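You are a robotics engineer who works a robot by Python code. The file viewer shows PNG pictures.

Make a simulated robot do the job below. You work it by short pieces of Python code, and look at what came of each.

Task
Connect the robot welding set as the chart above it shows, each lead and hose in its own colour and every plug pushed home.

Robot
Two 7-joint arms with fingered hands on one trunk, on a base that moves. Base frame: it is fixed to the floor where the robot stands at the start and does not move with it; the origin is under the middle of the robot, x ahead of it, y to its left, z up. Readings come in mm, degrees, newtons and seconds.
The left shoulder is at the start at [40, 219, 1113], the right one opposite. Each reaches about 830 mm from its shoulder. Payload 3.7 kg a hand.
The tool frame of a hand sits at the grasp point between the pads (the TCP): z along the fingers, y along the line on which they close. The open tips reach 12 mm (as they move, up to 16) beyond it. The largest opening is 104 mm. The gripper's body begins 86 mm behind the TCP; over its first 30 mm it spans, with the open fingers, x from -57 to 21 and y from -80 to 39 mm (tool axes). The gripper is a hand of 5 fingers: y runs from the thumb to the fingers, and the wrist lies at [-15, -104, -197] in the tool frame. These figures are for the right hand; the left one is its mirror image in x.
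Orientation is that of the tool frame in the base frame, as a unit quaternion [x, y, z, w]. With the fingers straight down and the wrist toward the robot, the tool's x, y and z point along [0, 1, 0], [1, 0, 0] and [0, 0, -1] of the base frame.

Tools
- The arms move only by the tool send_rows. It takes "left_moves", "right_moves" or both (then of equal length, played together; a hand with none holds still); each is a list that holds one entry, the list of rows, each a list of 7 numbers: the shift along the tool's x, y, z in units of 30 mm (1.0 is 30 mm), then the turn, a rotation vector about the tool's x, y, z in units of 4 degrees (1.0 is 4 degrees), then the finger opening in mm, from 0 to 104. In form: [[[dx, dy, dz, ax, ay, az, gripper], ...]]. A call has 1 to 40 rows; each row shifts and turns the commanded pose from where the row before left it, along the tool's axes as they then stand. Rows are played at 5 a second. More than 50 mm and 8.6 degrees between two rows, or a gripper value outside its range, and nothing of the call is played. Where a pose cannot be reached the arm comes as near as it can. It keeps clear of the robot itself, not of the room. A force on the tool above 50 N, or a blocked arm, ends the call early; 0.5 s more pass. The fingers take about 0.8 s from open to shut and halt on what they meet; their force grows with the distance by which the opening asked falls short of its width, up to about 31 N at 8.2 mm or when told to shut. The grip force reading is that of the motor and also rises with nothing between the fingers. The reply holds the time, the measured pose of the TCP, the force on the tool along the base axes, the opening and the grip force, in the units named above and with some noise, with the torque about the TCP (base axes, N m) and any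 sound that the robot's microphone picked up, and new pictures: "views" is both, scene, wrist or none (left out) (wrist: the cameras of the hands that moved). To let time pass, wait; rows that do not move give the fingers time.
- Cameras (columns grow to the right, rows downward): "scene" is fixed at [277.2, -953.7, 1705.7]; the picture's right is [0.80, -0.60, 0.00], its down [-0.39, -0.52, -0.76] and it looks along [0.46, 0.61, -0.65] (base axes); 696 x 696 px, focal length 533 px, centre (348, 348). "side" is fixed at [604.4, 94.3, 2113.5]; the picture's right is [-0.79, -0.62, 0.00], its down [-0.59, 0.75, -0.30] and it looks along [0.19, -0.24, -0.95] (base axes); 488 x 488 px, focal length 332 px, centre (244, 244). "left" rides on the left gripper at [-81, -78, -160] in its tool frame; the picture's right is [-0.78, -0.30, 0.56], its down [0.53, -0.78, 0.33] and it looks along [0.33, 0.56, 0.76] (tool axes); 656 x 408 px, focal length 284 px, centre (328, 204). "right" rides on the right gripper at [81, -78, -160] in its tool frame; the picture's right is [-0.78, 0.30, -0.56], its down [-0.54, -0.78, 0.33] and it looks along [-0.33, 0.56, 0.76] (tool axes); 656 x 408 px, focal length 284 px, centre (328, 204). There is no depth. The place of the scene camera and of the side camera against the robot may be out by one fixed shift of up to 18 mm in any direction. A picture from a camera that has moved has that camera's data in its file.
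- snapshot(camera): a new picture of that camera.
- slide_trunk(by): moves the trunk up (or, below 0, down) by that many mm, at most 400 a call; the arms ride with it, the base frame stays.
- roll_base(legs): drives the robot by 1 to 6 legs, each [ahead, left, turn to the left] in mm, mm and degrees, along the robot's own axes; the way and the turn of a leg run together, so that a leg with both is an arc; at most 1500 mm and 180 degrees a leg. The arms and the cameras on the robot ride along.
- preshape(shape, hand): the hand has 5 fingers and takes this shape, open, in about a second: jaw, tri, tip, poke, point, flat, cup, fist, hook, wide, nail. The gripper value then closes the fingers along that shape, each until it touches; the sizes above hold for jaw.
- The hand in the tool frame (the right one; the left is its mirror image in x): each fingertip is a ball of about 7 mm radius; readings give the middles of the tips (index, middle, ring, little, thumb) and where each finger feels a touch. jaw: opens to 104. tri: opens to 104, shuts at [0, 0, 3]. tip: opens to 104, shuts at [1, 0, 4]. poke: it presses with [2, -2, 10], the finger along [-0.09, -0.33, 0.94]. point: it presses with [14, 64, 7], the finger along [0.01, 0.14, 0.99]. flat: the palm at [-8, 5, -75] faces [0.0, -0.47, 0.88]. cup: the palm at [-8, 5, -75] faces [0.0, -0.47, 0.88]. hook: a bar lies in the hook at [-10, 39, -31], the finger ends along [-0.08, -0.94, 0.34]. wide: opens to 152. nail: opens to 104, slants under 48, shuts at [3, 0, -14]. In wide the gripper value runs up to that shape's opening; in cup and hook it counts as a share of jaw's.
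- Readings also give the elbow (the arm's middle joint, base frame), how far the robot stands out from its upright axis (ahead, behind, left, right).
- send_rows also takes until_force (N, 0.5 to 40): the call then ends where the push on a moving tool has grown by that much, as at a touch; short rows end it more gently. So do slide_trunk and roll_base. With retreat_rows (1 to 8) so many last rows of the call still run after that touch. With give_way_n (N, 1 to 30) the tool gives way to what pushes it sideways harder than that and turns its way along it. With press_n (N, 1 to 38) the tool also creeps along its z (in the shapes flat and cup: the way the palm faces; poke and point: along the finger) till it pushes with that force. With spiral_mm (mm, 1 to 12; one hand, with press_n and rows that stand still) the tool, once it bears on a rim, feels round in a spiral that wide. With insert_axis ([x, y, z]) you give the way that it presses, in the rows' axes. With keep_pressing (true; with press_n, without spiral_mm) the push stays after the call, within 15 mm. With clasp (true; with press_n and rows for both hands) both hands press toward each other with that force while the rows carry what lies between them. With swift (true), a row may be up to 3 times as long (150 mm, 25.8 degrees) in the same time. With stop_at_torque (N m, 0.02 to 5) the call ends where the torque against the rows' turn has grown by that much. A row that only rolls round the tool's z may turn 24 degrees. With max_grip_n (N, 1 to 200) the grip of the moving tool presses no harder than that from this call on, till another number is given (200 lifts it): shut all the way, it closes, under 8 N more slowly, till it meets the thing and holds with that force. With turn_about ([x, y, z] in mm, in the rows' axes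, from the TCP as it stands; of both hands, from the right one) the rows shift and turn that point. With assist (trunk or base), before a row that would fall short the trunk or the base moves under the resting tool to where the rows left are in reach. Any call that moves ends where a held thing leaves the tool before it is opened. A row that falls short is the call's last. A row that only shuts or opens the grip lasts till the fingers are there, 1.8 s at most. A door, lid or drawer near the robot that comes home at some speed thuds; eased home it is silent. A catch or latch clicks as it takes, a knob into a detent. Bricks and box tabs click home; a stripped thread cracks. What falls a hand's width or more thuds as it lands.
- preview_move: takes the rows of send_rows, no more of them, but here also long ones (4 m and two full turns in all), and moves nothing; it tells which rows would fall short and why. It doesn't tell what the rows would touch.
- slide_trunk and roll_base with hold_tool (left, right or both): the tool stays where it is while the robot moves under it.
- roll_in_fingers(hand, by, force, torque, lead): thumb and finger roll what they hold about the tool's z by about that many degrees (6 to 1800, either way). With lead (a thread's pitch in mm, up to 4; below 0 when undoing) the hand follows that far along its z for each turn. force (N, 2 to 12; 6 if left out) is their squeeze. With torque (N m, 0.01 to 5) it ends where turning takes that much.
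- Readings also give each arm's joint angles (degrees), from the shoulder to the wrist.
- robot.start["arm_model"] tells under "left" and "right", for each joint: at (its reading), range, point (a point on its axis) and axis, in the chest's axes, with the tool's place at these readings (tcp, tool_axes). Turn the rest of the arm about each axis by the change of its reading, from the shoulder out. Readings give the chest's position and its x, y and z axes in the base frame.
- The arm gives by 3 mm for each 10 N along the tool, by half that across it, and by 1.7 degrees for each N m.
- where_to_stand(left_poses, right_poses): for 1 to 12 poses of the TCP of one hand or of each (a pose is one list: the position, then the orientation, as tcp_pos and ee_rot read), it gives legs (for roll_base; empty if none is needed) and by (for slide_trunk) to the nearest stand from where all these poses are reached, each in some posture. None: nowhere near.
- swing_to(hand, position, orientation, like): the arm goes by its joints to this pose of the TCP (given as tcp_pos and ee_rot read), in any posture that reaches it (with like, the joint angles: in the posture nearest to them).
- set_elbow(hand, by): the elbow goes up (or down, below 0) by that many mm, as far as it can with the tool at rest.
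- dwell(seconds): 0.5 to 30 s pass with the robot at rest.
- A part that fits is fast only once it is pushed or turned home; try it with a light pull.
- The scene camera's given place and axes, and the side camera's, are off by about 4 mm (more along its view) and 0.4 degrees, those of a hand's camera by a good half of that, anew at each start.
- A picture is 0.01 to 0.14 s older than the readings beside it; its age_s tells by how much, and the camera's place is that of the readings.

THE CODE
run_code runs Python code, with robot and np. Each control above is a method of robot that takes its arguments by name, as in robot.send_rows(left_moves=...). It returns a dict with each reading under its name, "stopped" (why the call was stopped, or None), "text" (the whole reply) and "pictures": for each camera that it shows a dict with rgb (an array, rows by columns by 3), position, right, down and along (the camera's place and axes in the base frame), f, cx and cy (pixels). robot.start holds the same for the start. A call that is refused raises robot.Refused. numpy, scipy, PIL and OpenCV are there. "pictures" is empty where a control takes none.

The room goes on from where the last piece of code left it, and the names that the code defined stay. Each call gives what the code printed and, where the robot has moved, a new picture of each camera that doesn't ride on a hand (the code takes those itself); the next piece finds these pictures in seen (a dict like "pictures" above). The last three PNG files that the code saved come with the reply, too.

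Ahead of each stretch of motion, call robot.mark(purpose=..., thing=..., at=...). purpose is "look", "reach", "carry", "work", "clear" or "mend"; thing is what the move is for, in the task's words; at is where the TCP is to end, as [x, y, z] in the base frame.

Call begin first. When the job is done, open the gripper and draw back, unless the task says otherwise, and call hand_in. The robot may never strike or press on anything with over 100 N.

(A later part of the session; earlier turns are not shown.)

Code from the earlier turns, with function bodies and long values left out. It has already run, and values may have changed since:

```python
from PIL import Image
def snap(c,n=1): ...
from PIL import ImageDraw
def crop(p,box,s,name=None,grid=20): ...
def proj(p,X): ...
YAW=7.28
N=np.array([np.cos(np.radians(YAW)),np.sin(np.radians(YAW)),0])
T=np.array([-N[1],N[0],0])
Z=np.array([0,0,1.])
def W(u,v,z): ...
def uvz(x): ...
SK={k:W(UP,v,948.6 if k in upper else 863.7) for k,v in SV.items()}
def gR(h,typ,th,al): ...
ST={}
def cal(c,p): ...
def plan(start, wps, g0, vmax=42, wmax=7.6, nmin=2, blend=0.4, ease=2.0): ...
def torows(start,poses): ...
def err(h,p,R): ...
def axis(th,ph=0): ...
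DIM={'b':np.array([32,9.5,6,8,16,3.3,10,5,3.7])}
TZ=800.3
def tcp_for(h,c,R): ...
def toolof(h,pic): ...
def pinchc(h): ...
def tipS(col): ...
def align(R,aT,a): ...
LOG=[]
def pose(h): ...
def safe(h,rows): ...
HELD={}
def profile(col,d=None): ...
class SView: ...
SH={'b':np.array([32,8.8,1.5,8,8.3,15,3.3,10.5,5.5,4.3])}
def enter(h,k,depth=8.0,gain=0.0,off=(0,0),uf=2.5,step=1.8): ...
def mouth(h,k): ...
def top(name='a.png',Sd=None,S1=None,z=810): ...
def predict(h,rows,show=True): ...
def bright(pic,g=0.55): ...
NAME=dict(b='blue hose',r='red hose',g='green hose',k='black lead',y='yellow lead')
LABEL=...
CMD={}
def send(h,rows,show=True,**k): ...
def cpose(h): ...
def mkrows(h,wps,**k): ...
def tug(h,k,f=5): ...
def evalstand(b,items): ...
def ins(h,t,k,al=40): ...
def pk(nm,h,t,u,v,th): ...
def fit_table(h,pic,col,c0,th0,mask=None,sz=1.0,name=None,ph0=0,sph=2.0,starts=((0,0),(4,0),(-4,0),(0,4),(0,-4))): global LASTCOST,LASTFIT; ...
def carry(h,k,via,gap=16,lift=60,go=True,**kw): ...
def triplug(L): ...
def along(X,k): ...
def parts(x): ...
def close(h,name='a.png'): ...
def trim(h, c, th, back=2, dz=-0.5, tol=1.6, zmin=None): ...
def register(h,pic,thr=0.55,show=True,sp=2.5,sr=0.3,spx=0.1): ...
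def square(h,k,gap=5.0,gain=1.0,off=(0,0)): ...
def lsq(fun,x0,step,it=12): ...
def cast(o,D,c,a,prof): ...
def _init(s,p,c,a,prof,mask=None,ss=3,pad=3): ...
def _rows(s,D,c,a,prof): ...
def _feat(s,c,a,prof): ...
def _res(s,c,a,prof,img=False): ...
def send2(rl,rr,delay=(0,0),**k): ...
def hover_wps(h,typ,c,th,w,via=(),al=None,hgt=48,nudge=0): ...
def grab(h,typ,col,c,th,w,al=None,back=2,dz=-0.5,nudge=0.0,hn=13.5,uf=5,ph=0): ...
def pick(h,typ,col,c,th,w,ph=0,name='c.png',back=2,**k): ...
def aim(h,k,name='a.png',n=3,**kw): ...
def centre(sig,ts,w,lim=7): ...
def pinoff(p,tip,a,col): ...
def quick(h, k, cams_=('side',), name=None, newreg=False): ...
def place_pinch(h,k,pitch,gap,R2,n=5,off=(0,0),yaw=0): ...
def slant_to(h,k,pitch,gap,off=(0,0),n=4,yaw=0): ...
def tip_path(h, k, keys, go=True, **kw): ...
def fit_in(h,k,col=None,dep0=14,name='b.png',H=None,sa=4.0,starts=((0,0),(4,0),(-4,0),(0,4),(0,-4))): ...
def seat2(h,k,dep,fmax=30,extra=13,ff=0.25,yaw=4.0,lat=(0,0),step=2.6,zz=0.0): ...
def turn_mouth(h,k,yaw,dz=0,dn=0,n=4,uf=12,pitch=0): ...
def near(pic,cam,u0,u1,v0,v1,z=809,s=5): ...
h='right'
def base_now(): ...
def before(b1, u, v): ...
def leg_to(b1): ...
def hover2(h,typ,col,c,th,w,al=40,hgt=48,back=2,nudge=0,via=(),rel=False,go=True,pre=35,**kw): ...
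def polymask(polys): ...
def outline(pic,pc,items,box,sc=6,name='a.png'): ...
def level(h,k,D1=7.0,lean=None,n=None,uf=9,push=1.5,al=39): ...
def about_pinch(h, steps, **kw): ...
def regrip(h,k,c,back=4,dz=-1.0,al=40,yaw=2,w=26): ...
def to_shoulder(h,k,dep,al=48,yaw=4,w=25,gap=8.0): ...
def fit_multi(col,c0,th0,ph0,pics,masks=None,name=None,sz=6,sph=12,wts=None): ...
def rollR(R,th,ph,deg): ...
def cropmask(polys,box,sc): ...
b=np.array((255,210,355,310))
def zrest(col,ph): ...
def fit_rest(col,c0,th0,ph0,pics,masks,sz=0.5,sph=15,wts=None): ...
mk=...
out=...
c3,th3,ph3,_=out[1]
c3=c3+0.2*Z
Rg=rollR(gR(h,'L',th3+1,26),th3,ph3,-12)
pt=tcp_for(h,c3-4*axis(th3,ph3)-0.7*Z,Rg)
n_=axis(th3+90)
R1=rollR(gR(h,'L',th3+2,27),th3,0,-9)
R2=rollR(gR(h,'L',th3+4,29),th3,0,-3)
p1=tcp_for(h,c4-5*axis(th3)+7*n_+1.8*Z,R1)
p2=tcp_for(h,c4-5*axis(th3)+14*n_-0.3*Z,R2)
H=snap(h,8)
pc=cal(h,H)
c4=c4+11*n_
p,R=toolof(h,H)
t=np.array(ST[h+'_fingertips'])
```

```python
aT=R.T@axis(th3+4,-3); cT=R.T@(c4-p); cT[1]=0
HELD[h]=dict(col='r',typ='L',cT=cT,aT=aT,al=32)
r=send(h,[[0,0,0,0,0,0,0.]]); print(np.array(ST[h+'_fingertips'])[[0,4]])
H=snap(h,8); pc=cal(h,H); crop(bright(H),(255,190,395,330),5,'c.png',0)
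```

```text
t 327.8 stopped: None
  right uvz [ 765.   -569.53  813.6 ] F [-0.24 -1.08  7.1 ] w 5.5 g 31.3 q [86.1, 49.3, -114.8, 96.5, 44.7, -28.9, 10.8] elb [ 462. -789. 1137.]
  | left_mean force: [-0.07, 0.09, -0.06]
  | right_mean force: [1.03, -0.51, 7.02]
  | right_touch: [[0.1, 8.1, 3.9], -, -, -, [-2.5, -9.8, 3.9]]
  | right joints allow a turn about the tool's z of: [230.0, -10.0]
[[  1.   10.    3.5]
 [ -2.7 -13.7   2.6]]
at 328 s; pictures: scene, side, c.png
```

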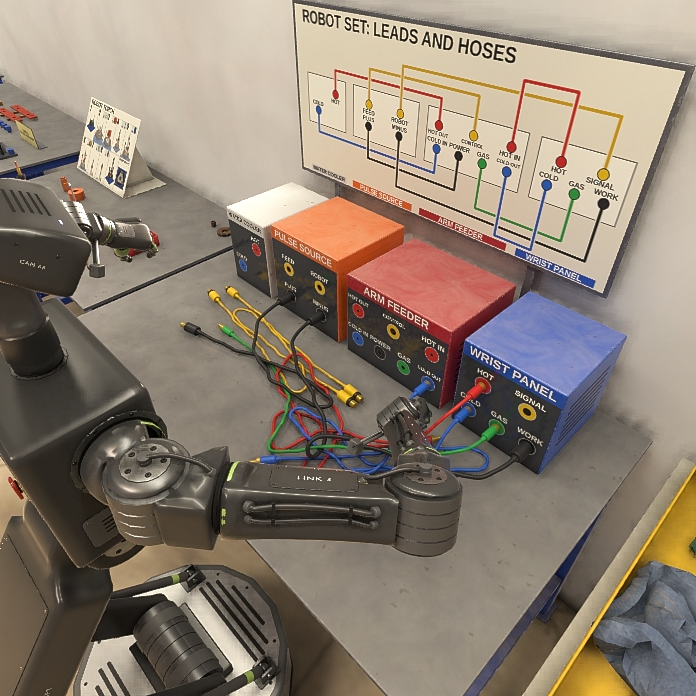

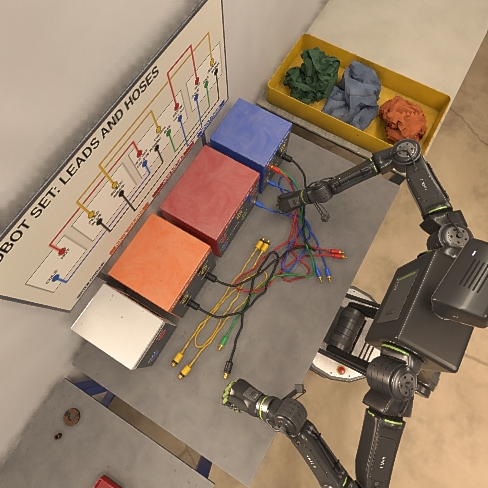

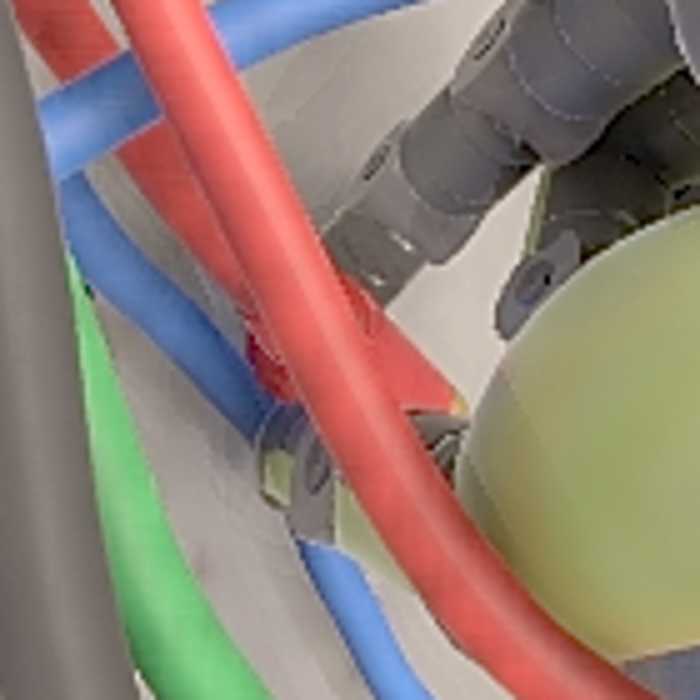

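```python
def Rplug(h,th,ph):
    d=HELD[h]; al=np.degrees(np.arcsin(d['aT'][2])); return align(gR(h,d['typ'],YAW+th,al+ph),d['aT'],axis(YAW+th,ph))
def carry2(h,k,via,gap=14,ph=6,yaw=0,go=True,tail=True,**kw):
    d=HELD[h]; pin=pinchc(h); p,R=pose(h); CMD[h]=(p,R); tipT=d['cT']+tipS(d['col'])*d['aT']
    Ri=Rplug(h,yaw,ph); pi_=SK[k]-gap*N-Ri@tipT
    wps=[(W(*w[:3])-Rplug(h,w[3],w[4])@pin,Rplug(h,w[3],w[4]),0) for w in via]+[(pi_-10*N,Ri,0)]
    ps=plan((p,R),wps,0,**{**dict(vmax=30,wmax=7.2),**kw})+[(pi_-4.5*N,Ri,0),(pi_-1.3*N,Ri,0),(pi_,Ri,0)]; rows=torows((p,R),ps)
    predict(h,rows); print('  rows',len(rows))
    if not safe(h,rows) or not go: return None
    robot.mark(purpose="carry",thing=NAME[d['col']]+" plug to "+LABEL[k],at=list(pi_+(gap+DIM[d['col']][4])*N))
    r=send(h,rows); err(h,pi_,Ri); return r
k='HOTIN'; HELD[h]['cT0']=HELD[h]['cT']
r=carry2(h,k,[(765,-569,850,-31,8),(775,-552,915,-20,26),(790,-507,995,-4,30),(797,-502,955,0,16)],ph=8)
if r and not r['stopped']:
    e=quick(h,k,name='b.png',newreg=True); print(np.array(ST[h+'_fingertips'])[[0,4]])
```

```text
predicted q [ 117.   36. -145.   90.    9.   11.   45.] e 0.0 elbow [ 485. -732. 1265.] lowest 1127
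  rows 16
t 331.5 stopped: None
  right uvz [ 806.97 -501.4   940.3 ] F [-1.96 -0.35 -1.2 ] w 5.4 g 31.1 q [118.7, 35.1, -146.2, 91.7, 15.3, 11.0, 39.9] elb [ 481. -734. 1264.]
  | right_touch: [[-0.4, 8.4, 4.1], -, -, -, [-3.1, -7.9, 1.9]]
  | right joints allow a turn about the tool's z of: [220.0, 0.0]
  err uvz [-1.76 -0.04 -1.51] rot [ 0.05 -0.57  0.4 ]
  reg ['ROBOT', 'HOTOUT', 'COLDIN', 'POWER', 'fGAS'] [0.19 0.48 0.81] [ 0.18 -0.03  0.07] sd [0.5 0.3 0.4] rms 0.03
  tip-socket [-20.41   6.05  11.66] yaw 11.1 pitch 24.4 cost 1.05 alpha 15 aT [-0.95  0.18  0.26] pin res [(-0.2, 48)]
[[  0.9  11.4   4.6]
 [ -3.4 -12.8   3. ]]
at 332 s; pictures: scene, side, b.png
```

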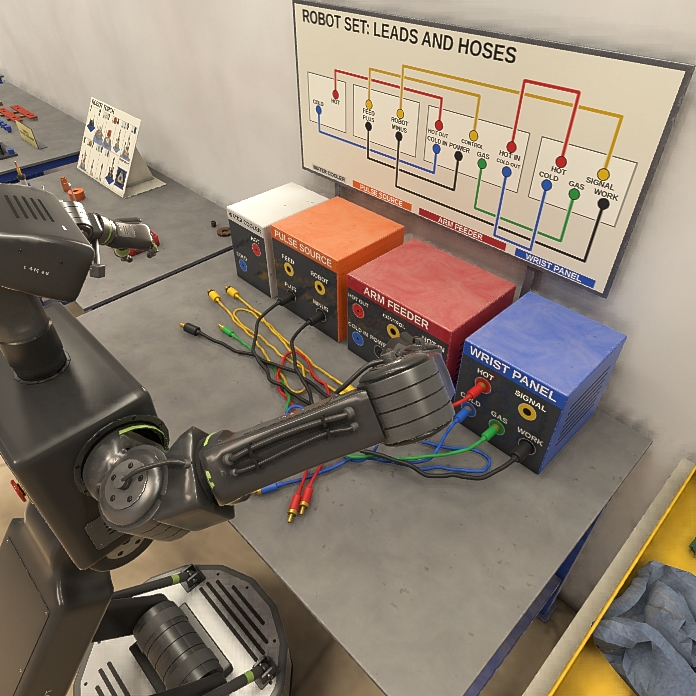

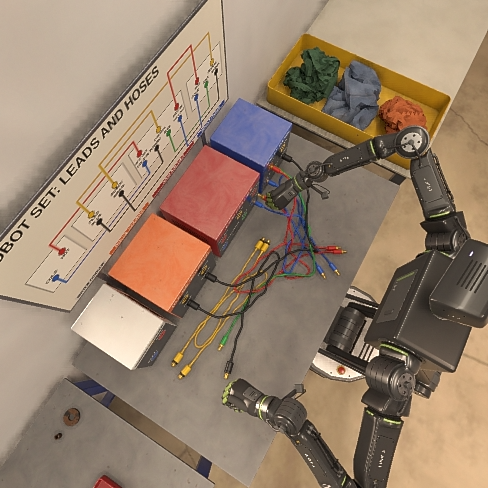

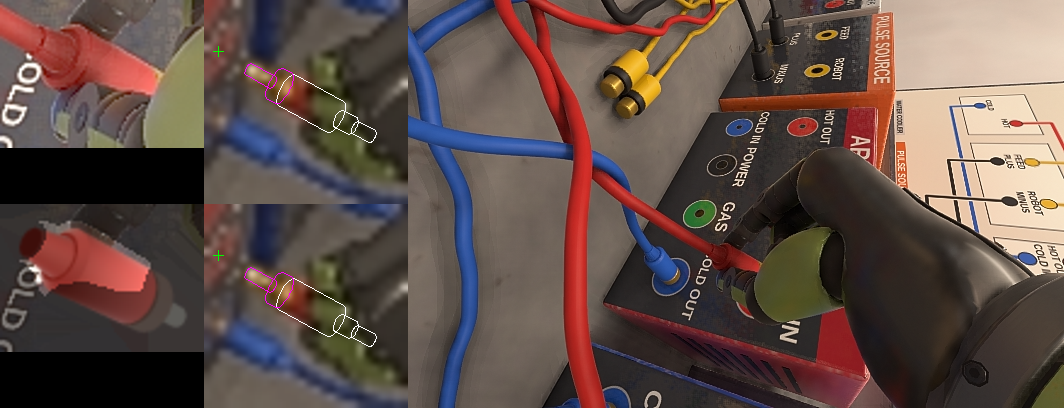

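```python
r=slant_to(h,k,16,4.5,off=(0,-0.5),n=6,yaw=1)
e=quick(h,k,name='b.png',newreg=True); print(r['time'],uvz(np.array(r[h+'_contact_force'])),r[h+'_joint angles'])
```

```text
reg ['ROBOT', 'HOTOUT', 'COLDIN', 'POWER', 'fGAS'] [ 0.23  0.49 -0.27] [0.06 0.03 0.02] sd [0.4 0.2 0.4] rms 0.03
  tip-socket [-7.51 -2.36  4.94] yaw -3.4 pitch 24.9 cost 1.17 alpha 6 aT [-0.99  0.11  0.11] pin res [(-0.0, 49)]
335.2 [-3.05 -0.22 -1.  ] [118.6, 29.6, -147.8, 85.6, 3.7, 13.4, 67.6]
at 335 s; pictures: scene, side, b.png
```

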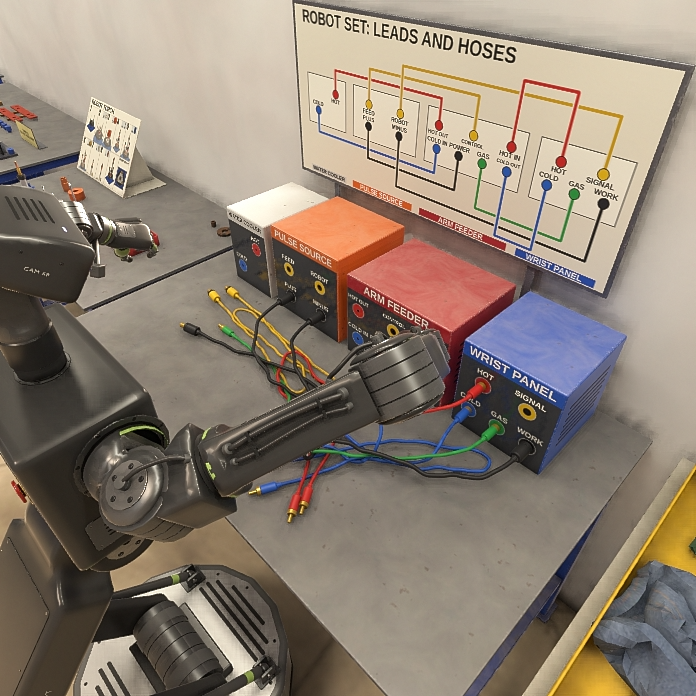

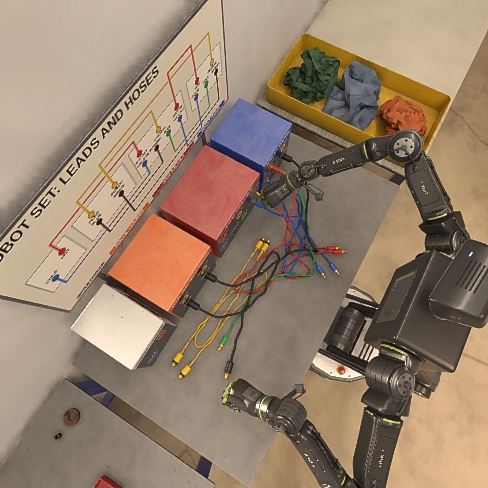

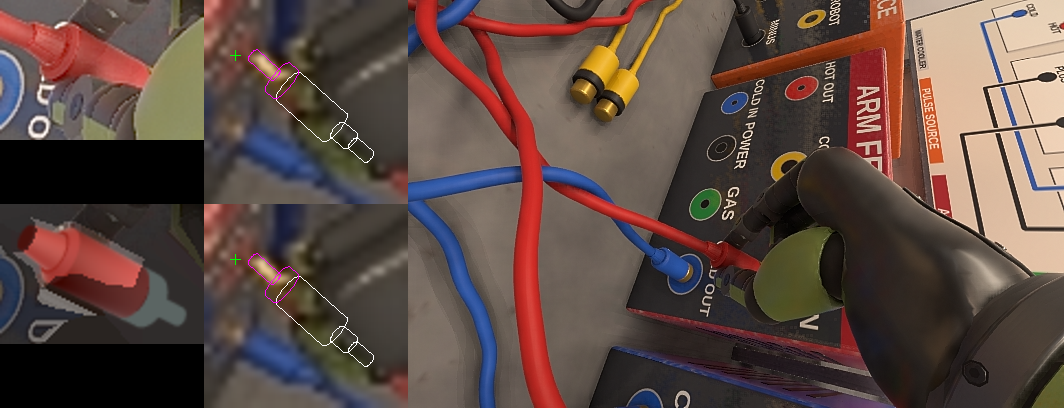

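```python
r,dep=enter(h,k,depth=6.0,gain=0,off=(0,0.3),uf=3.0,step=1.8)
mouth(h,k)
e=quick(h,k,name='b.png',newreg=True)
```

```text
t 337.8 stopped: stopped in row 9 (right hand): the force on the tool changed by as much as was asked; the commanded pose now lies on the row's line, as far along as the tool got
  right uvz [ 832.68 -497.43  928.6 ] F [-3.3  -1.39 -0.7 ] w 5.0 g 31.1 q [116.4, 28.2, -146.8, 81.9, 4.0, 14.7, 67.4] elb [ 506. -703. 1260.]
  | right_touch: [[1.4, 8.2, 3.6], -, -, -, [-1.0, -8.3, 3.1]]
  | right joints allow a turn about the tool's z of: [210.0, -270.0]
  | stopped in row 9 (right hand): the force on the tool changed by as much as was asked; the commanded pose now lies on the row's line, as far along as the tool got
  depth/offset by hand pose [3.72 0.16 0.2 ]
  F [-3.3  -1.39 -0.7 ] moment about mouth [-0.057, -0.06, 0.071] tips [[0.9, 11.4, 4.6], [-1.4, -12.5, 3.3]]
  reg ['ROBOT', 'HOTOUT', 'COLDIN', 'POWER', 'fGAS'] [-0.33  0.06  0.12] [ 0.16  0.1  -0.01] sd [0.4 0.2 0.3] rms 0.02
  tip-socket [ 3.75  1.37 -0.47] yaw -2.8 pitch 24.8 cost 1.42 alpha 6 aT [-0.99  0.12  0.11] pin res []
at 338 s; pictures: scene, side, b.png
```

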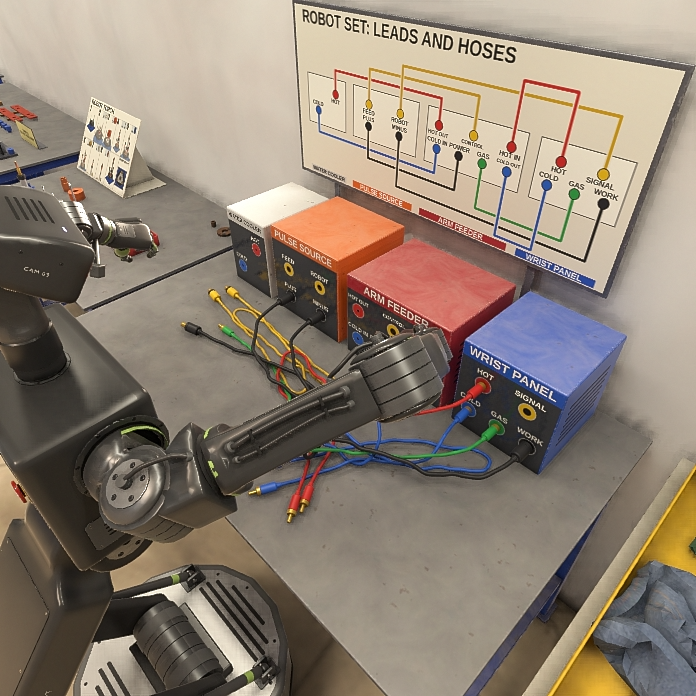

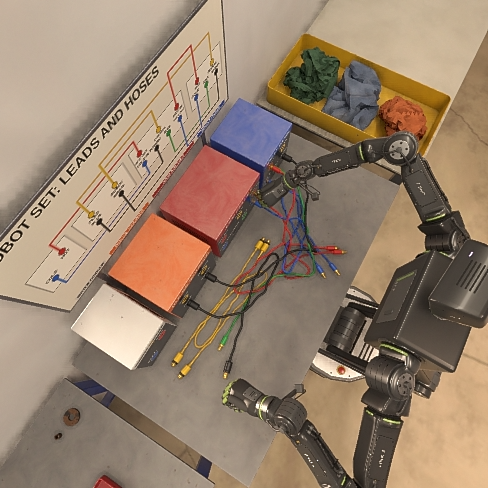

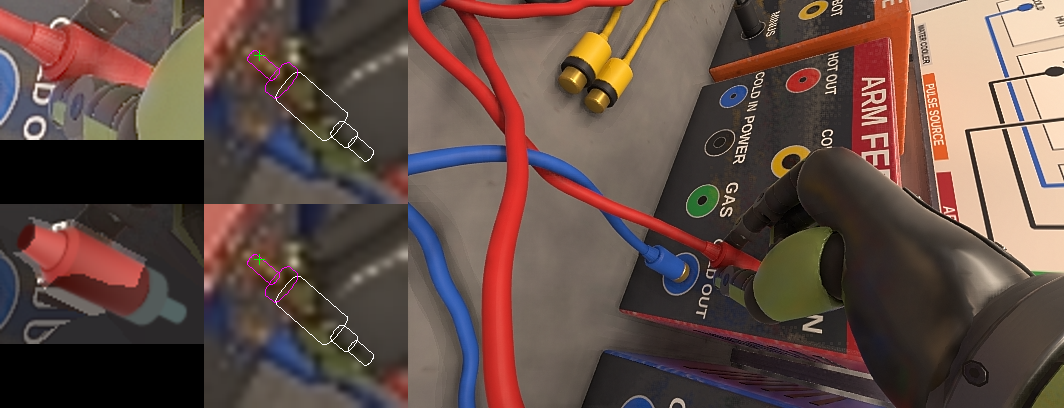

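```python
def level(h,k,D1=7.5,lean=None,n=None,uf=10,push=2.0,al=42,over=2.0):
    d=HELD[h]; p,R=pose(h); a=R@d['aT']; Rp=DIM[d['col']][5]; ball=uvz(p+R@d['cT']+(tipS(d['col'])-Rp)*a-d['reg'](SK[k]))
    pt=np.degrees(np.arcsin(a[2])); yw=np.degrees(np.arctan2(a@T,a@N)); D0=ball[0]+Rp; alh=np.degrees(np.arctan2(R[:,2]@N,-R[2,2]))
    lean=max(0,al-alh) if lean is None else lean; n=n or max(3,int(np.ceil(max(abs(pt)/3.2,lean/3))))
    keys=[]
    for i in range(n):
        l=(i+1)/n; s=l*l*(3-2*l)*0.5+l*0.5
        keys.append((D0+push+max(0,D1-D0-push)*l**2,ball[1]*(1-l),ball[2]*(1-l)+over*min(1,2*l),yw*(1-s),pt*(1-s),lean*min(1,l*1.25),-yw*s))
    r=tip_path(h,k,keys,until_force=uf)
    if r is None: return None
    mouth(h,k); p,R=pose(h); pin=pinchc(h); print('  pinch',uvz(p+R@pin-d['reg'](SK[k])))
    a=d['reg'](SK[k])+2*N-(p+R@pin); a/=np.linalg.norm(a)
    c0=d['cT0']-pin; c1=d['cT']-pin; Q=align(np.eye(3),d['aT'],R.T@a); d['cT0']=pin+Q@c0; d['cT']=pin+Q@c1; d['aT']=R.T@a
    return r
robot.mark(purpose="work",thing="push plug into "+LABEL[k],at=list(SK[k]-30*N))
r=level(h,k)
x,c,a=fit_in(h,k,dep0=5,name='a.png',starts=((0,0),(0,4)))
```

```text
t 339.7 stopped: None
  right uvz [ 827.94 -499.04  944.4 ] F [-5.88  1.36 -7.7 ] w 5.0 g 30.9 q [114.5, 36.9, -139.4, 89.8, -1.3, 6.2, 58.0] elb [ 489. -743. 1245.]
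  | right_touch: [[1.6, 7.3, 4.5], -, -, -, [-0.1, -8.8, 2.9]]
  | right joints allow a turn about the tool's z of: [200.0, -260.0]
  F [-5.88  1.36 -7.7 ] moment about mouth [0.008, -0.298, 0.042] tips [[1.9, 10.9, 3.7], [0.3, -12.7, 2.6]]
  pinch [-42.18   2.67  -5.19]
  in socket: depth 0.8 yaw 0.2 pitch 8.1 dv 1.7 dz 0.4 cost 1.08 pinch-centre [-4.21  0.29 -0.04]
at 340 s; pictures: scene, side, a.png
```

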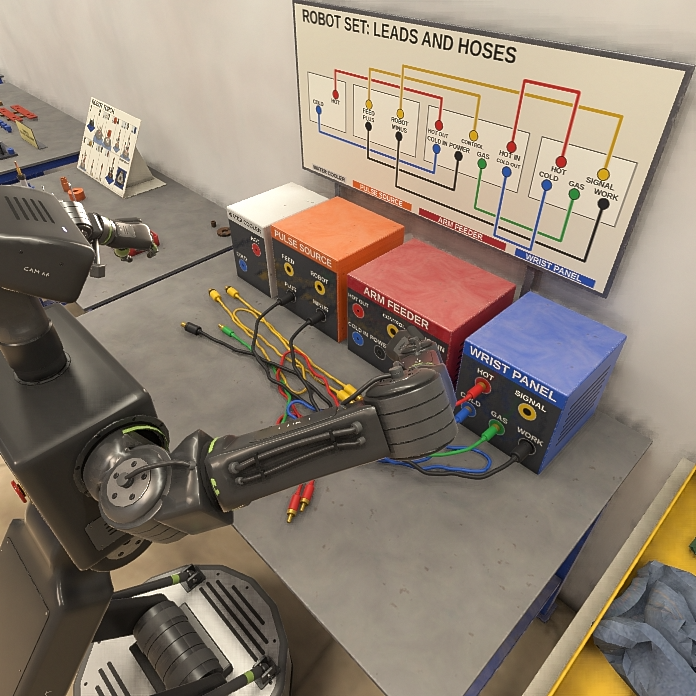

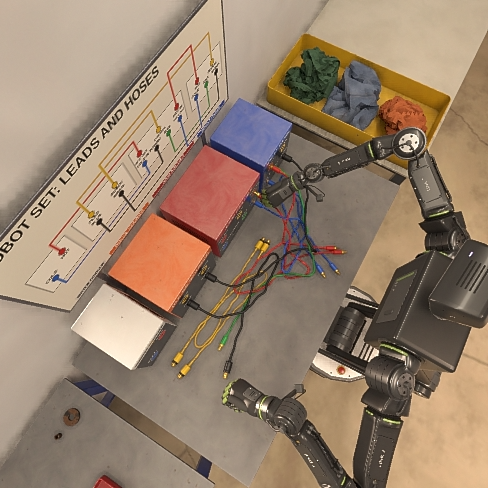

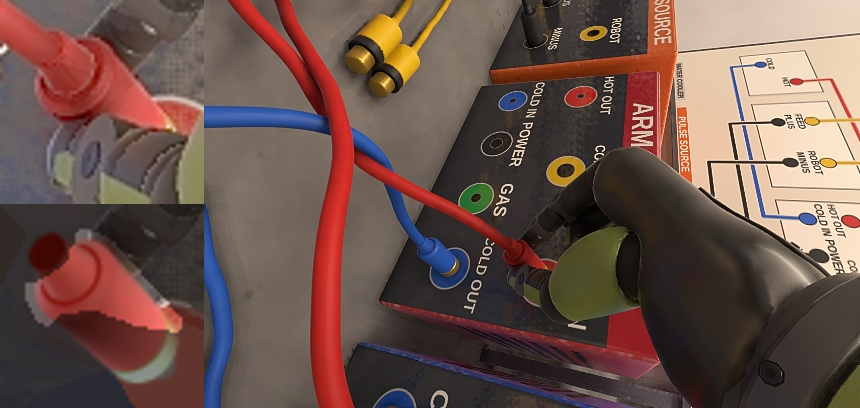

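```python
r=about_pinch(h,[(0.5,-0.7,2,0,-0.7),(1.0,-1.4,4,0,-1.5),(1.8,-2,5.7,0,-2.2),(3,-2.2,6.3,0,-3),(4.5,-2.2,6.5,0,-3),(6,-2.2,6.5,0,-3)],until_force=12)
mouth(h,k); p,R=pose(h); print('pinch',uvz(p+R@pinchc(h)-SK[k]))
x,c,a=fit_in(h,k,dep0=5,name='a.png',starts=((0,0),(0,4)))
```

```text
t 344.1 stopped: stopped in row 1 (right hand): the held thing left the tool; the commanded pose is now the measured one
  right uvz [ 831.28 -500.47  949.7 ] F [-0.58  0.18 -0.5 ] w 0.2 g 31.0 q [114.7, 37.0, -139.2, 89.6, -1.3, 5.9, 57.8] elb [ 487. -742. 1246.]
  | right joints allow a turn about the tool's z of: [200.0, -260.0]
  | stopped in row 1 (right hand): the held thing left the tool; the commanded pose is now the measured one
  F [-0.58  0.18 -0.5 ] moment about mouth [0.003, 0.008, 0.003] tips [[3.6, -4.8, 1.2], [-8.4, 1.4, 0.0]]
pinch [-37.6   -1.39   4.1 ]
  in socket: depth 3.9 yaw 1.1 pitch 2.2 dv 0.1 dz -0.1 cost 0.90 pinch-centre [-1.89 -0.5   5.74]
at 344 s; pictures: scene, side, a.png
```

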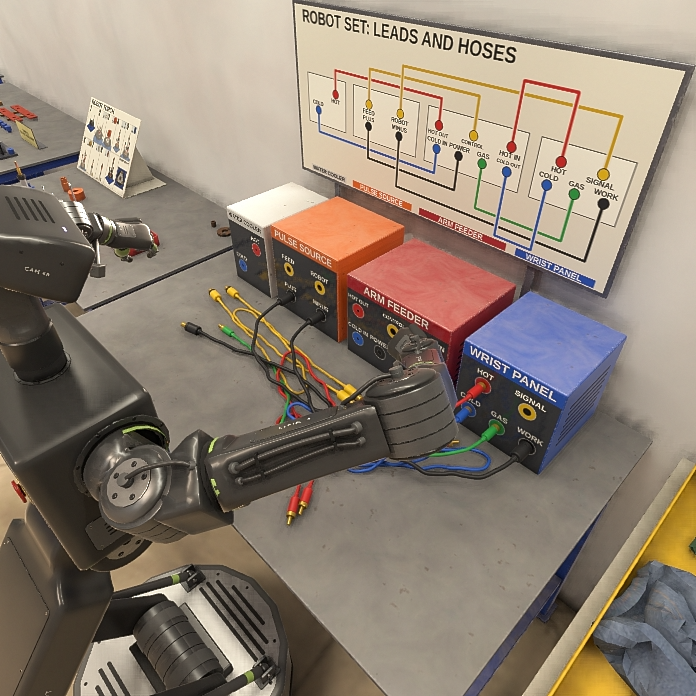

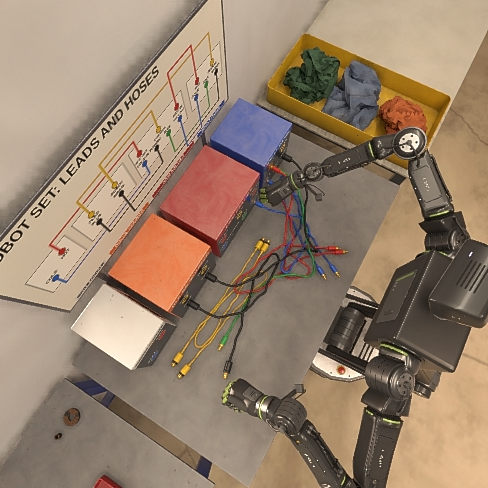

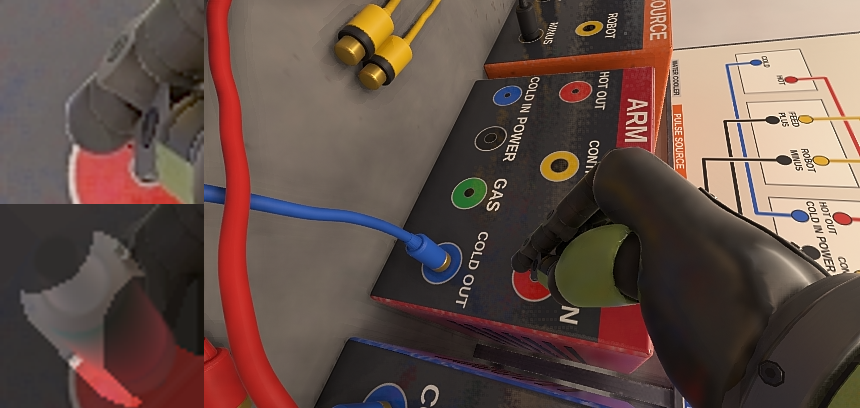

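```python
Sd,S1=top('top.png'); crop(S1,(230,330,560,540),4,'c.png',0); crop(Sd,(235,140,365,310),6,'d.png',0)
print(r['text'][-400:])
```

```text
about the tool's z of: [200.0, -260.0]
trunk travel left (down, up): [-388.0, 84.0]
robot x, y, heading: [239.6, -310.7, 7.4]
stands out: [650.0, 352.0, 591.0, 478.0]
chest position: [243.1, -313.5, 1150.8]
chest axes: [[0.9917, 0.1287, -0.0012], [-0.1287, 0.9917, -0.001], [0.0011, 0.0011, 1.0]]
stopped in row 1 (right hand): the held thing left the tool; the commanded pose is now the measured one
at 347 s; pictures: top.png, c.png, d.png
```

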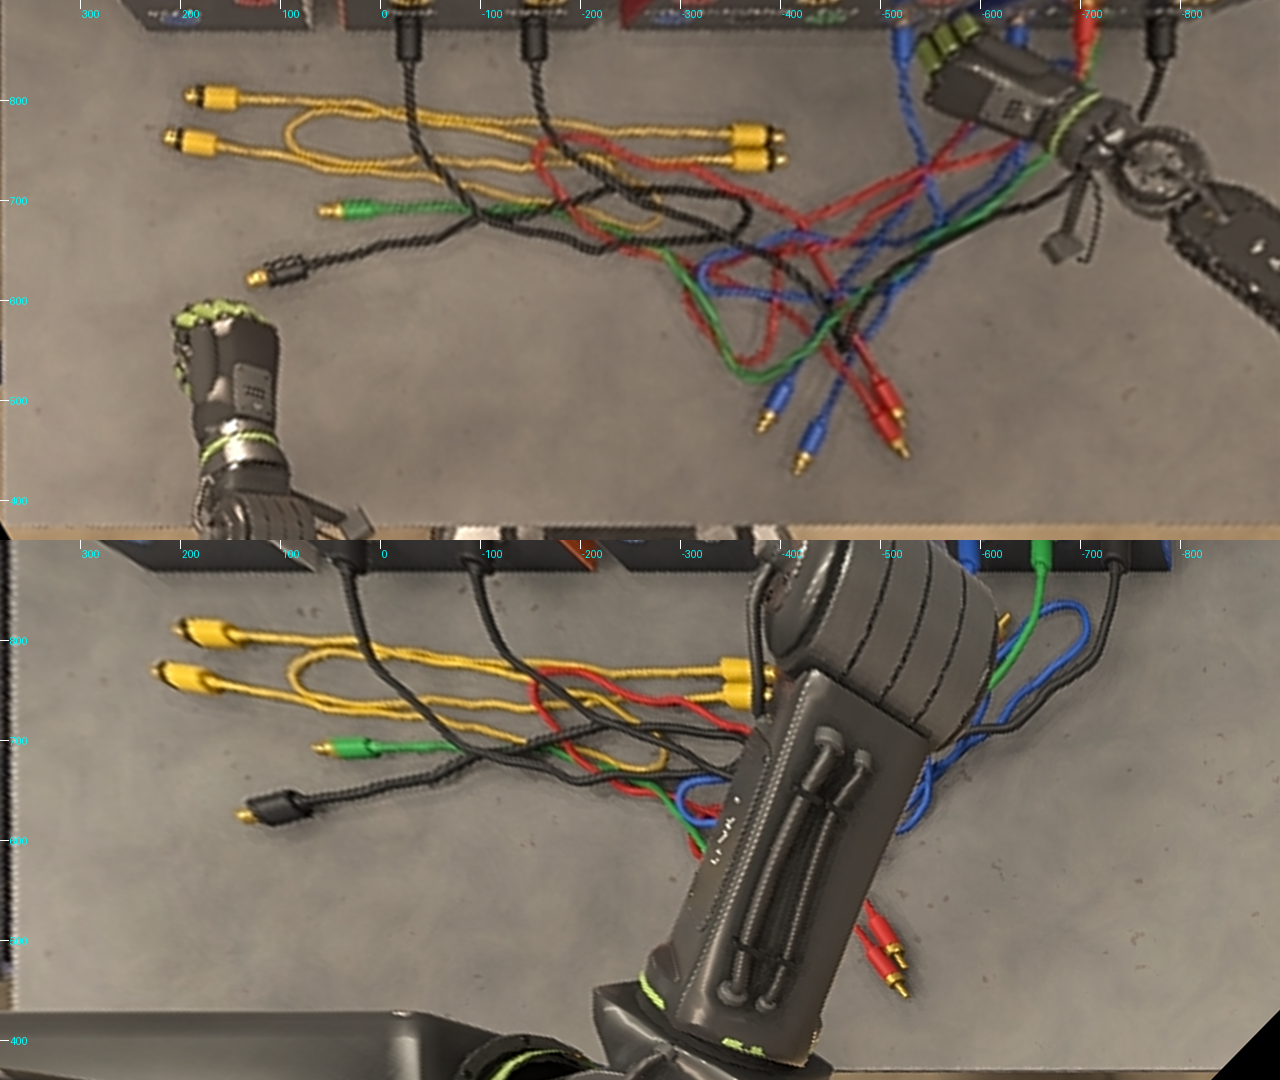

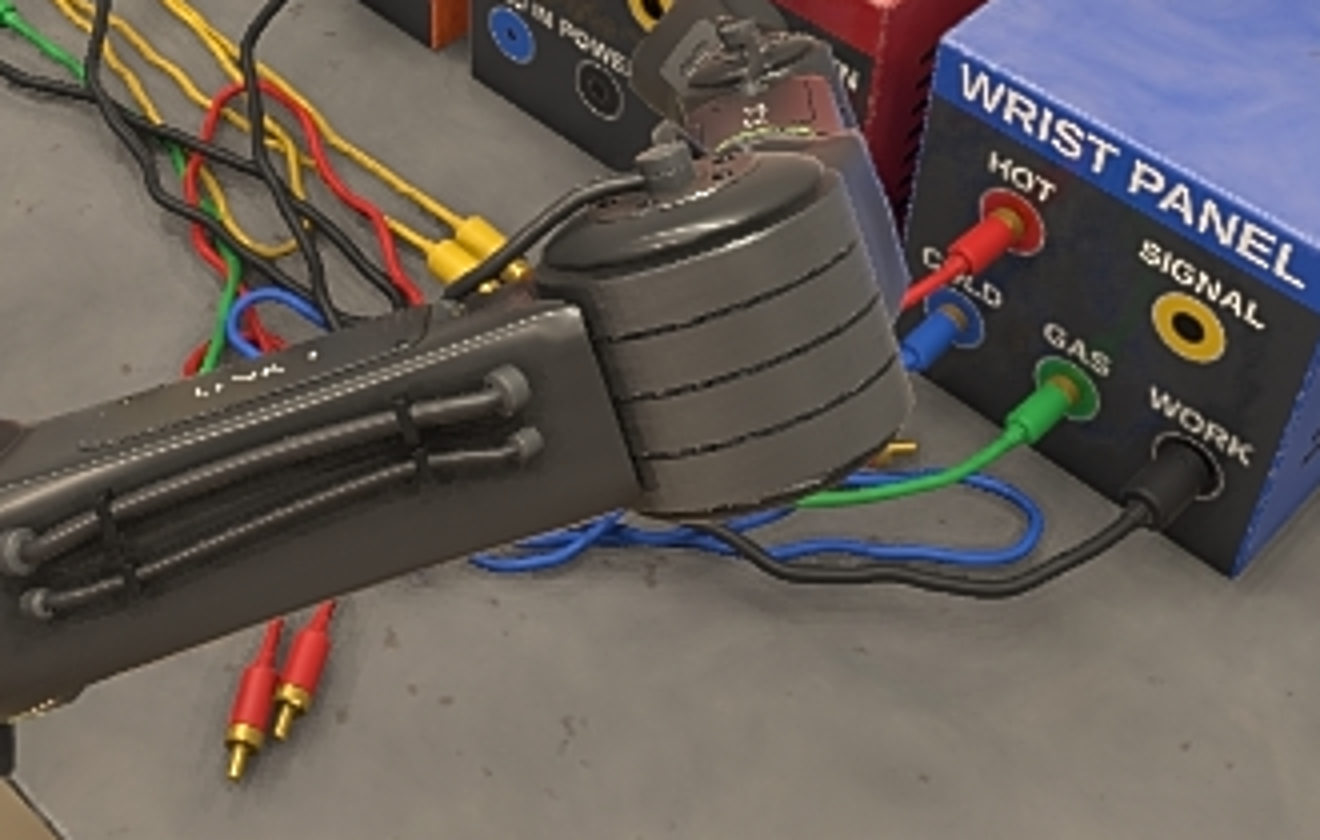

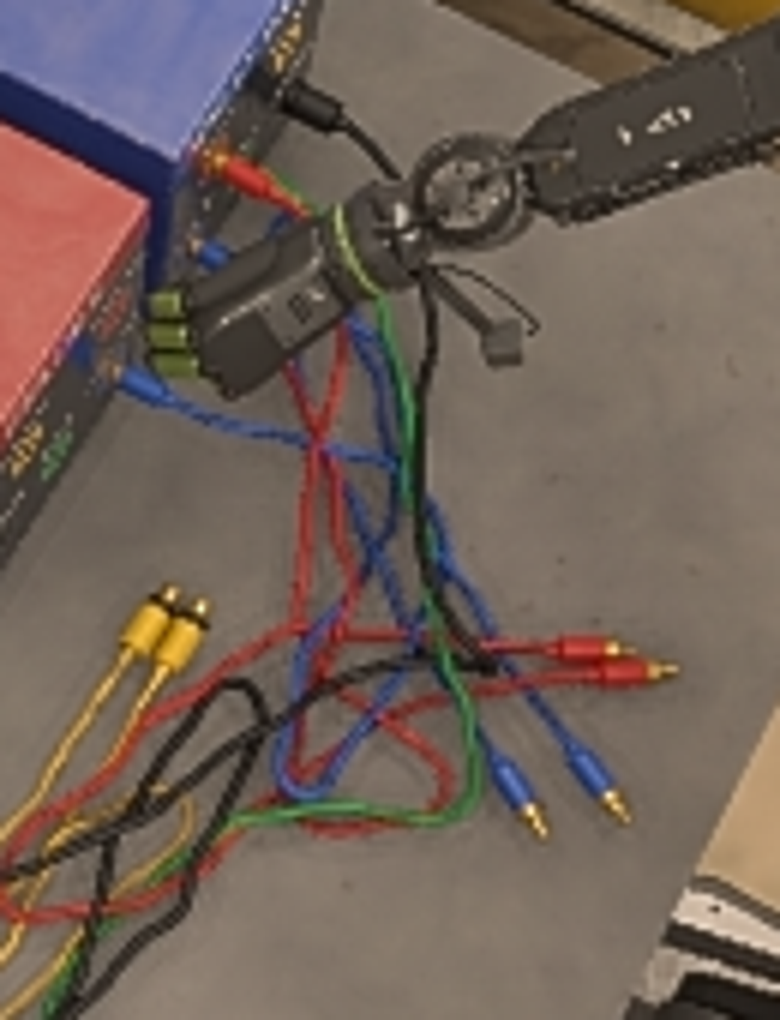

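```python
CMD[h]=None; p,R=pose(h)
Rg=gR(h,'L',YAW-50,25); pt=tcp_for(h,W(705,-515,905),Rg)
rows=mkrows(h,[(p-30*N+15*Z,R,30),(pt+35*Z,Rg,24),(pt,Rg,20)],vmax=30); predict(h,rows)
if safe(h,rows):
    robot.mark(purpose="mend",thing="red hose, to draw its plug out from under the other hoses",at=list(W(705,-515,820)))
    r=send(h,rows); print(np.array(ST[h+'_fingertips'])[[0,4]])
    H=snap(h,8); LOG.append(('above cord',H,dict(ST))); Image.fromarray(H['rgb']).resize((1312,816),Image.LANCZOS).save('h.png')
    Sd,S1=top('top.png')
```

```text
  predicted q [ 120.   37. -141.  119.   39.  -42.   63.] e 0.0 elbow [ 476. -736. 1271.] lowest 1249
t 352.4 stopped: None
  right uvz [ 704.84 -514.06  908.4 ] F [-0.1  -0.79 -0.5 ] w 20.0 g 0.1 q [109.2, 44.5, -125.1, 119.0, 42.5, -51.2, 49.1] elb [ 473. -772. 1218.]
  | right joints allow a turn about the tool's z of: [130.0, -30.0]
[[  1.2  17.3   4.8]
 [  0.3 -17.8   3.1]]
at 352 s; pictures: scene, side, h.png, top.png
```

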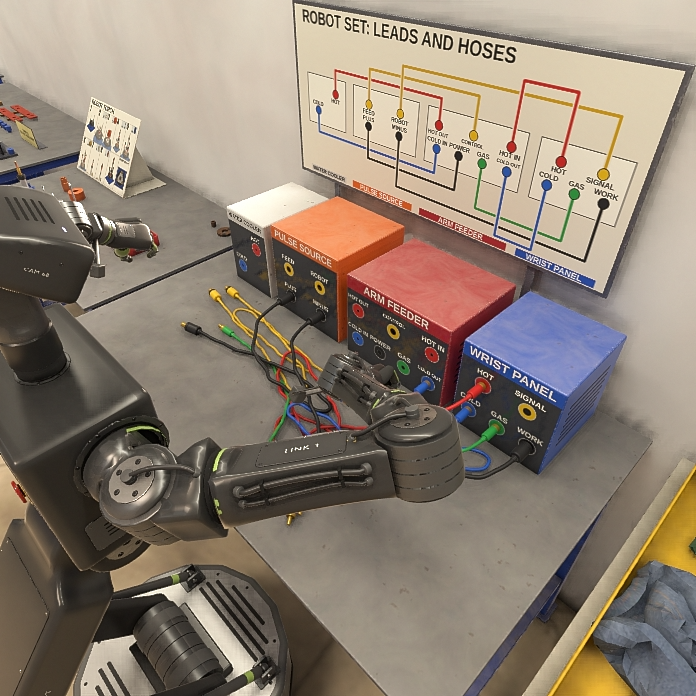

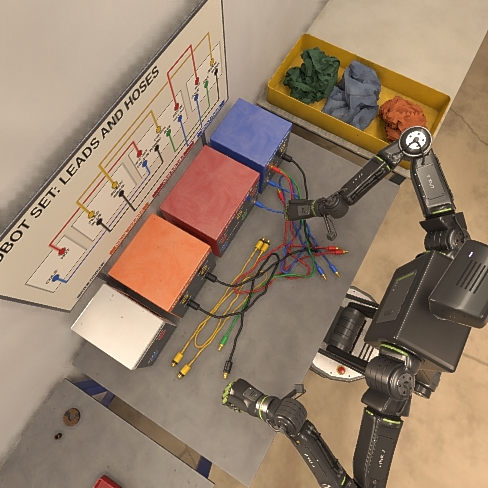

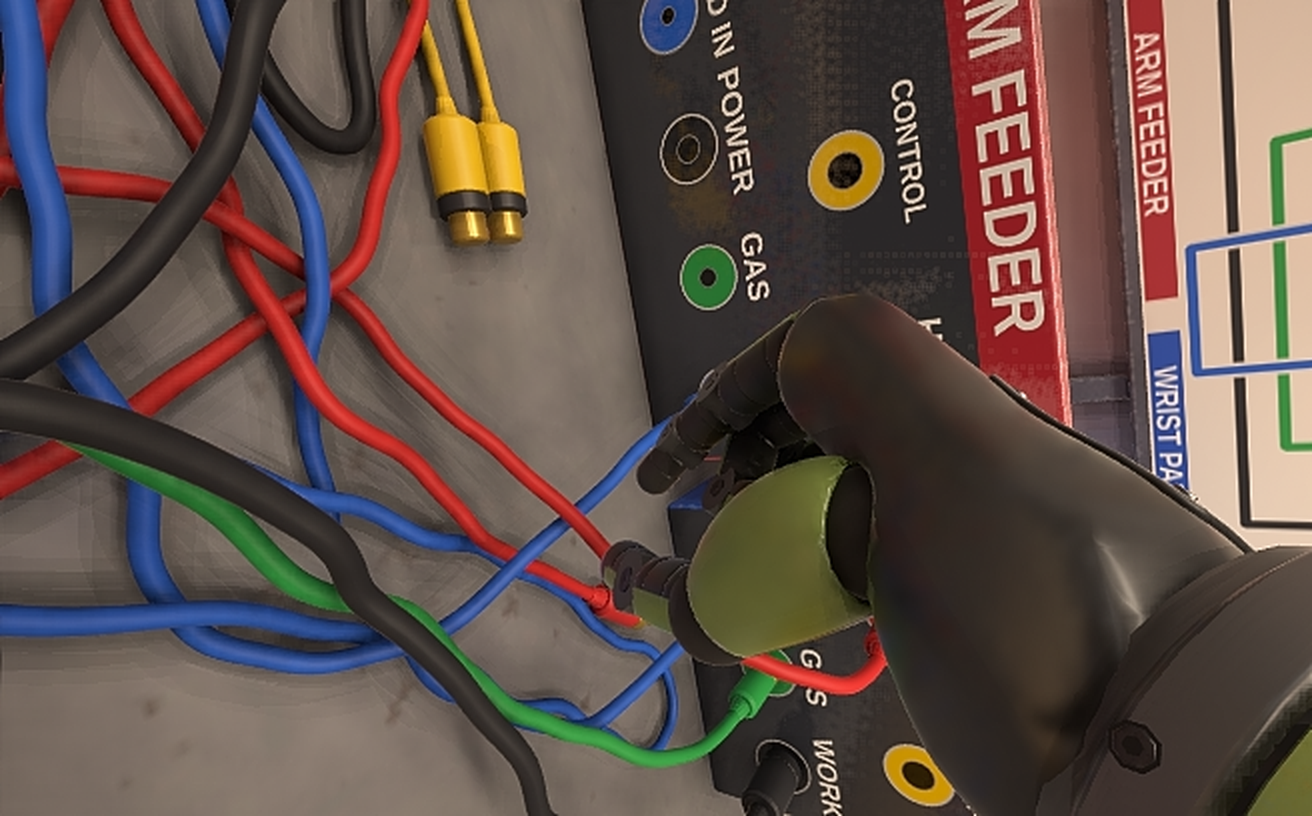

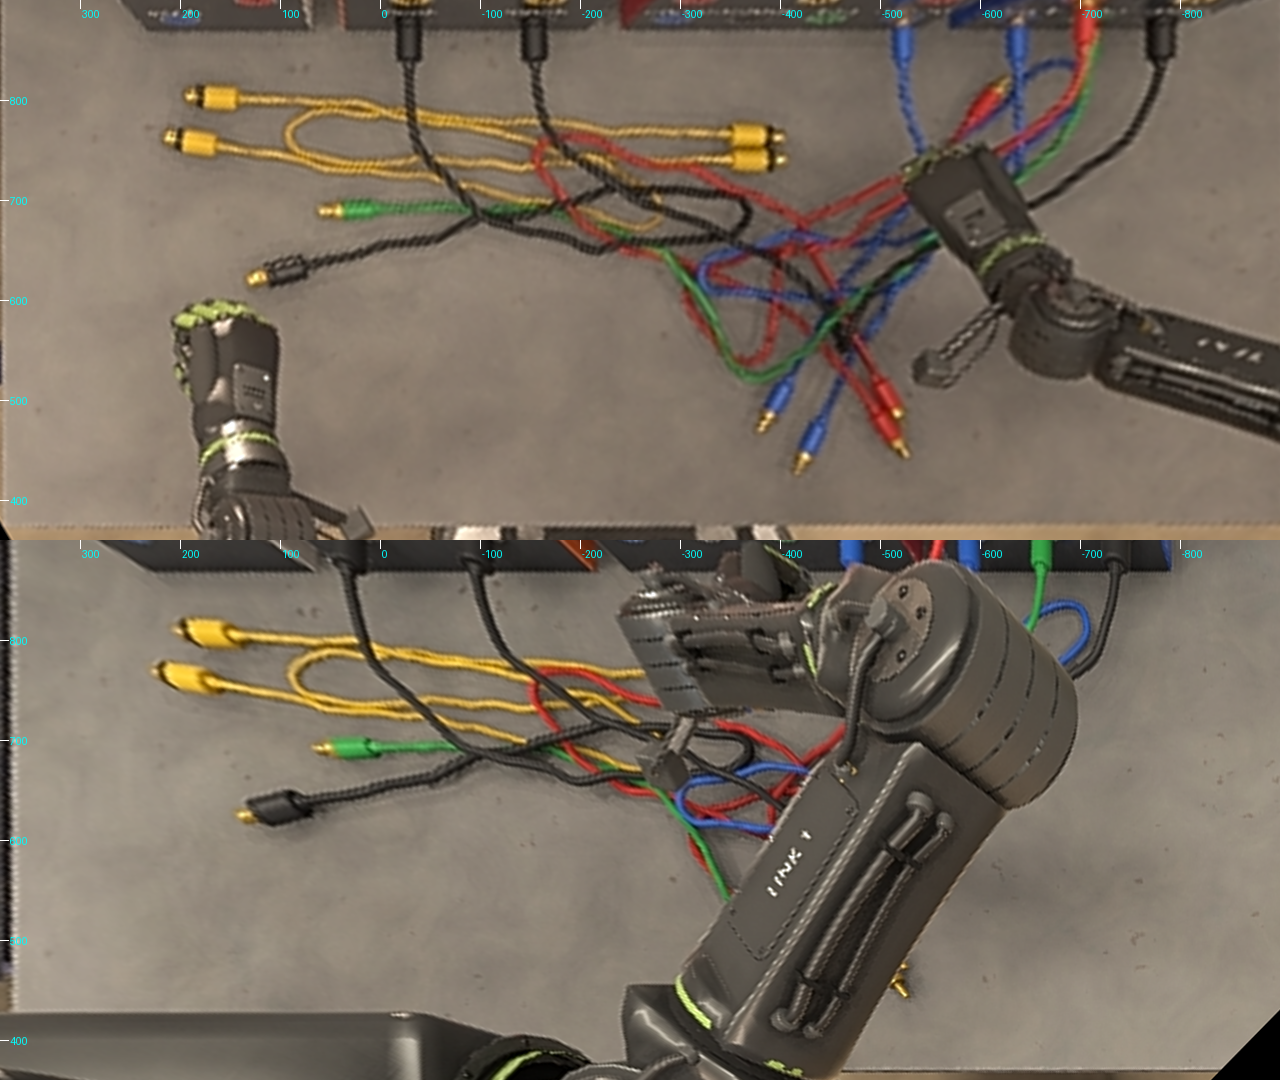

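```python
def ray(p,uv):
    d=(uv[0]-p['cx'])/p['f']*np.array(p['right'])+(uv[1]-p['cy'])/p['f']*np.array(p['down'])+np.array(p['along']); return np.array(p['position']),d/np.linalg.norm(d)
def tri(p1,uv,p2,poly,z0=800,z1=960):
    o,d=ray(p1,uv); ts=np.linspace((z1-o[2])/d[2] if o[2]>z1 else 20,(z0-o[2])/d[2],400); X=o+ts[:,None]*d; q=proj(p2,X); P=np.array(poly,float)
    PP=np.concatenate([np.linspace(P[i],P[i+1],30) for i in range(len(P)-1)]); D=np.linalg.norm(q[:,None]-PP[None],axis=2).min(1); i=D.argmin(); return uvz(X[i]).round(0),round(D[i],2)
pc=cal(h,H); ps=cal('side',Sd)
sA=np.array([(290,370),(320,440),(335,480),(337,540),(355,590),(335,640),(320,665),(305,720)])/6+[235,140]
sW=np.array([(345,330),(335,400),(320,440),(308,490),(303,560),(298,620),(305,660),(345,695)])/6+[235,140]
sB=np.array([(170,405),(230,432),(320,445),(370,455),(400,465)])/6+[235,140]
for q in [(560,580),(480,535),(440,497),(400,458),(365,435),(330,410),(300,365),(270,315),(240,260)]: print('rA2',q,tri(pc,np.array(q)/2,ps,sA))
for q in [(600,548),(560,505),(480,435),(410,372),(360,310),(290,262)]: print('wHOT',q,tri(pc,np.array(q)/2,ps,sW))
for q in [(640,450),(570,515),(520,560),(470,605)]: print('blue',q,tri(pc,np.array(q)/2,ps,sB))
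```

```text
rA2 (560, 580) (array([ 752., -568.,  814.]), np.float64(0.12))
rA2 (480, 535) (array([ 707., -526.,  820.]), np.float64(0.03))
rA2 (440, 497) (array([ 694., -505.,  818.]), np.float64(0.03))
rA2 (400, 458) (array([ 681., -486.,  818.]), np.float64(0.04))
rA2 (365, 435) (array([ 669., -474.,  819.]), np.float64(0.1))
rA2 (330, 410) (array([ 658., -463.,  822.]), np.float64(0.03))
rA2 (300, 365) (array([ 654., -447.,  818.]), np.float64(0.03))
rA2 (270, 315) (array([ 651., -430.,  812.]), np.float64(0.06))
rA2 (240, 260) (array([ 651., -409.,  801.]), np.float64(0.04))
wHOT (600, 548) (array([ 726., -537.,  867.]), np.float64(0.1))
wHOT (560, 505) (array([ 722., -518.,  854.]), np.float64(0.04))
wHOT (480, 435) (array([ 708., -484.,  832.]), np.float64(0.07))
wHOT (410, 372) (array([ 693., -455.,  818.]), np.float64(0.16))
wHOT (360, 310) (array([ 681., -430.,  814.]), np.float64(0.03))
wHOT (290, 262) (array([ 665., -411.,  804.]), np.float64(0.11))
blue (640, 450) (array([ 763., -506.,  868.]), np.float64(0.06))
blue (570, 515) (array([ 737., -528.,  844.]), np.float64(0.07))
blue (520, 560) (array([ 721., -543.,  824.]), np.float64(0.03))
blue (470, 605) (array([ 701., -556.,  811.]), np.float64(0.01))
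at 352 s; pictures: none, as the robot has not moved
```

```python
cc=W(688,-496.5,818); thc=YAW-56
Rg=gR(h,'L',thc,22); pt=tcp_for(h,cc,Rg); CMD[h]=None
r=send(h,mkrows(h,[(pt+45*Z-2*Rg[:,1],Rg,14),(pt+20*Z-2*Rg[:,1],Rg,14)],vmax=18,ease=1.5),until_force=None)
H2=snap(h,6); pc2=cal(h,H2)
im=crop(bright(H2),(200,150,400,350),4,None,0); d_=ImageDraw.Draw(im)
for X in [(707,-526,820),(694,-505,818),(681,-486,818),(669,-474,819),(658,-463,822)]:
    q=(proj(pc2,W(*X))-[200,150])*4; d_.ellipse([q[0]-4,q[1]-4,q[0]+4,q[1]+4],outline='yellow')
for X in [(726,-537,867),(722,-518,854),(708,-484,832),(693,-455,818)]:
    q=(proj(pc2,W(*X))-[200,150])*4; d_.ellipse([q[0]-4,q[1]-4,q[0]+4,q[1]+4],outline='cyan')
im.save('a.png')
```

```text
t 353.9 stopped: None
  right uvz [ 685.48 -498.28  842.8 ] F [0.14 0.28 0.5 ] w 10.5 g 0.0 q [97.9, 40.6, -124.2, 118.2, 31.8, -56.5, 63.5] elb [ 492. -755. 1172.]
  | right joints allow a turn about the tool's z of: [120.0, -40.0]
at 354 s; pictures: scene, side, a.png
```

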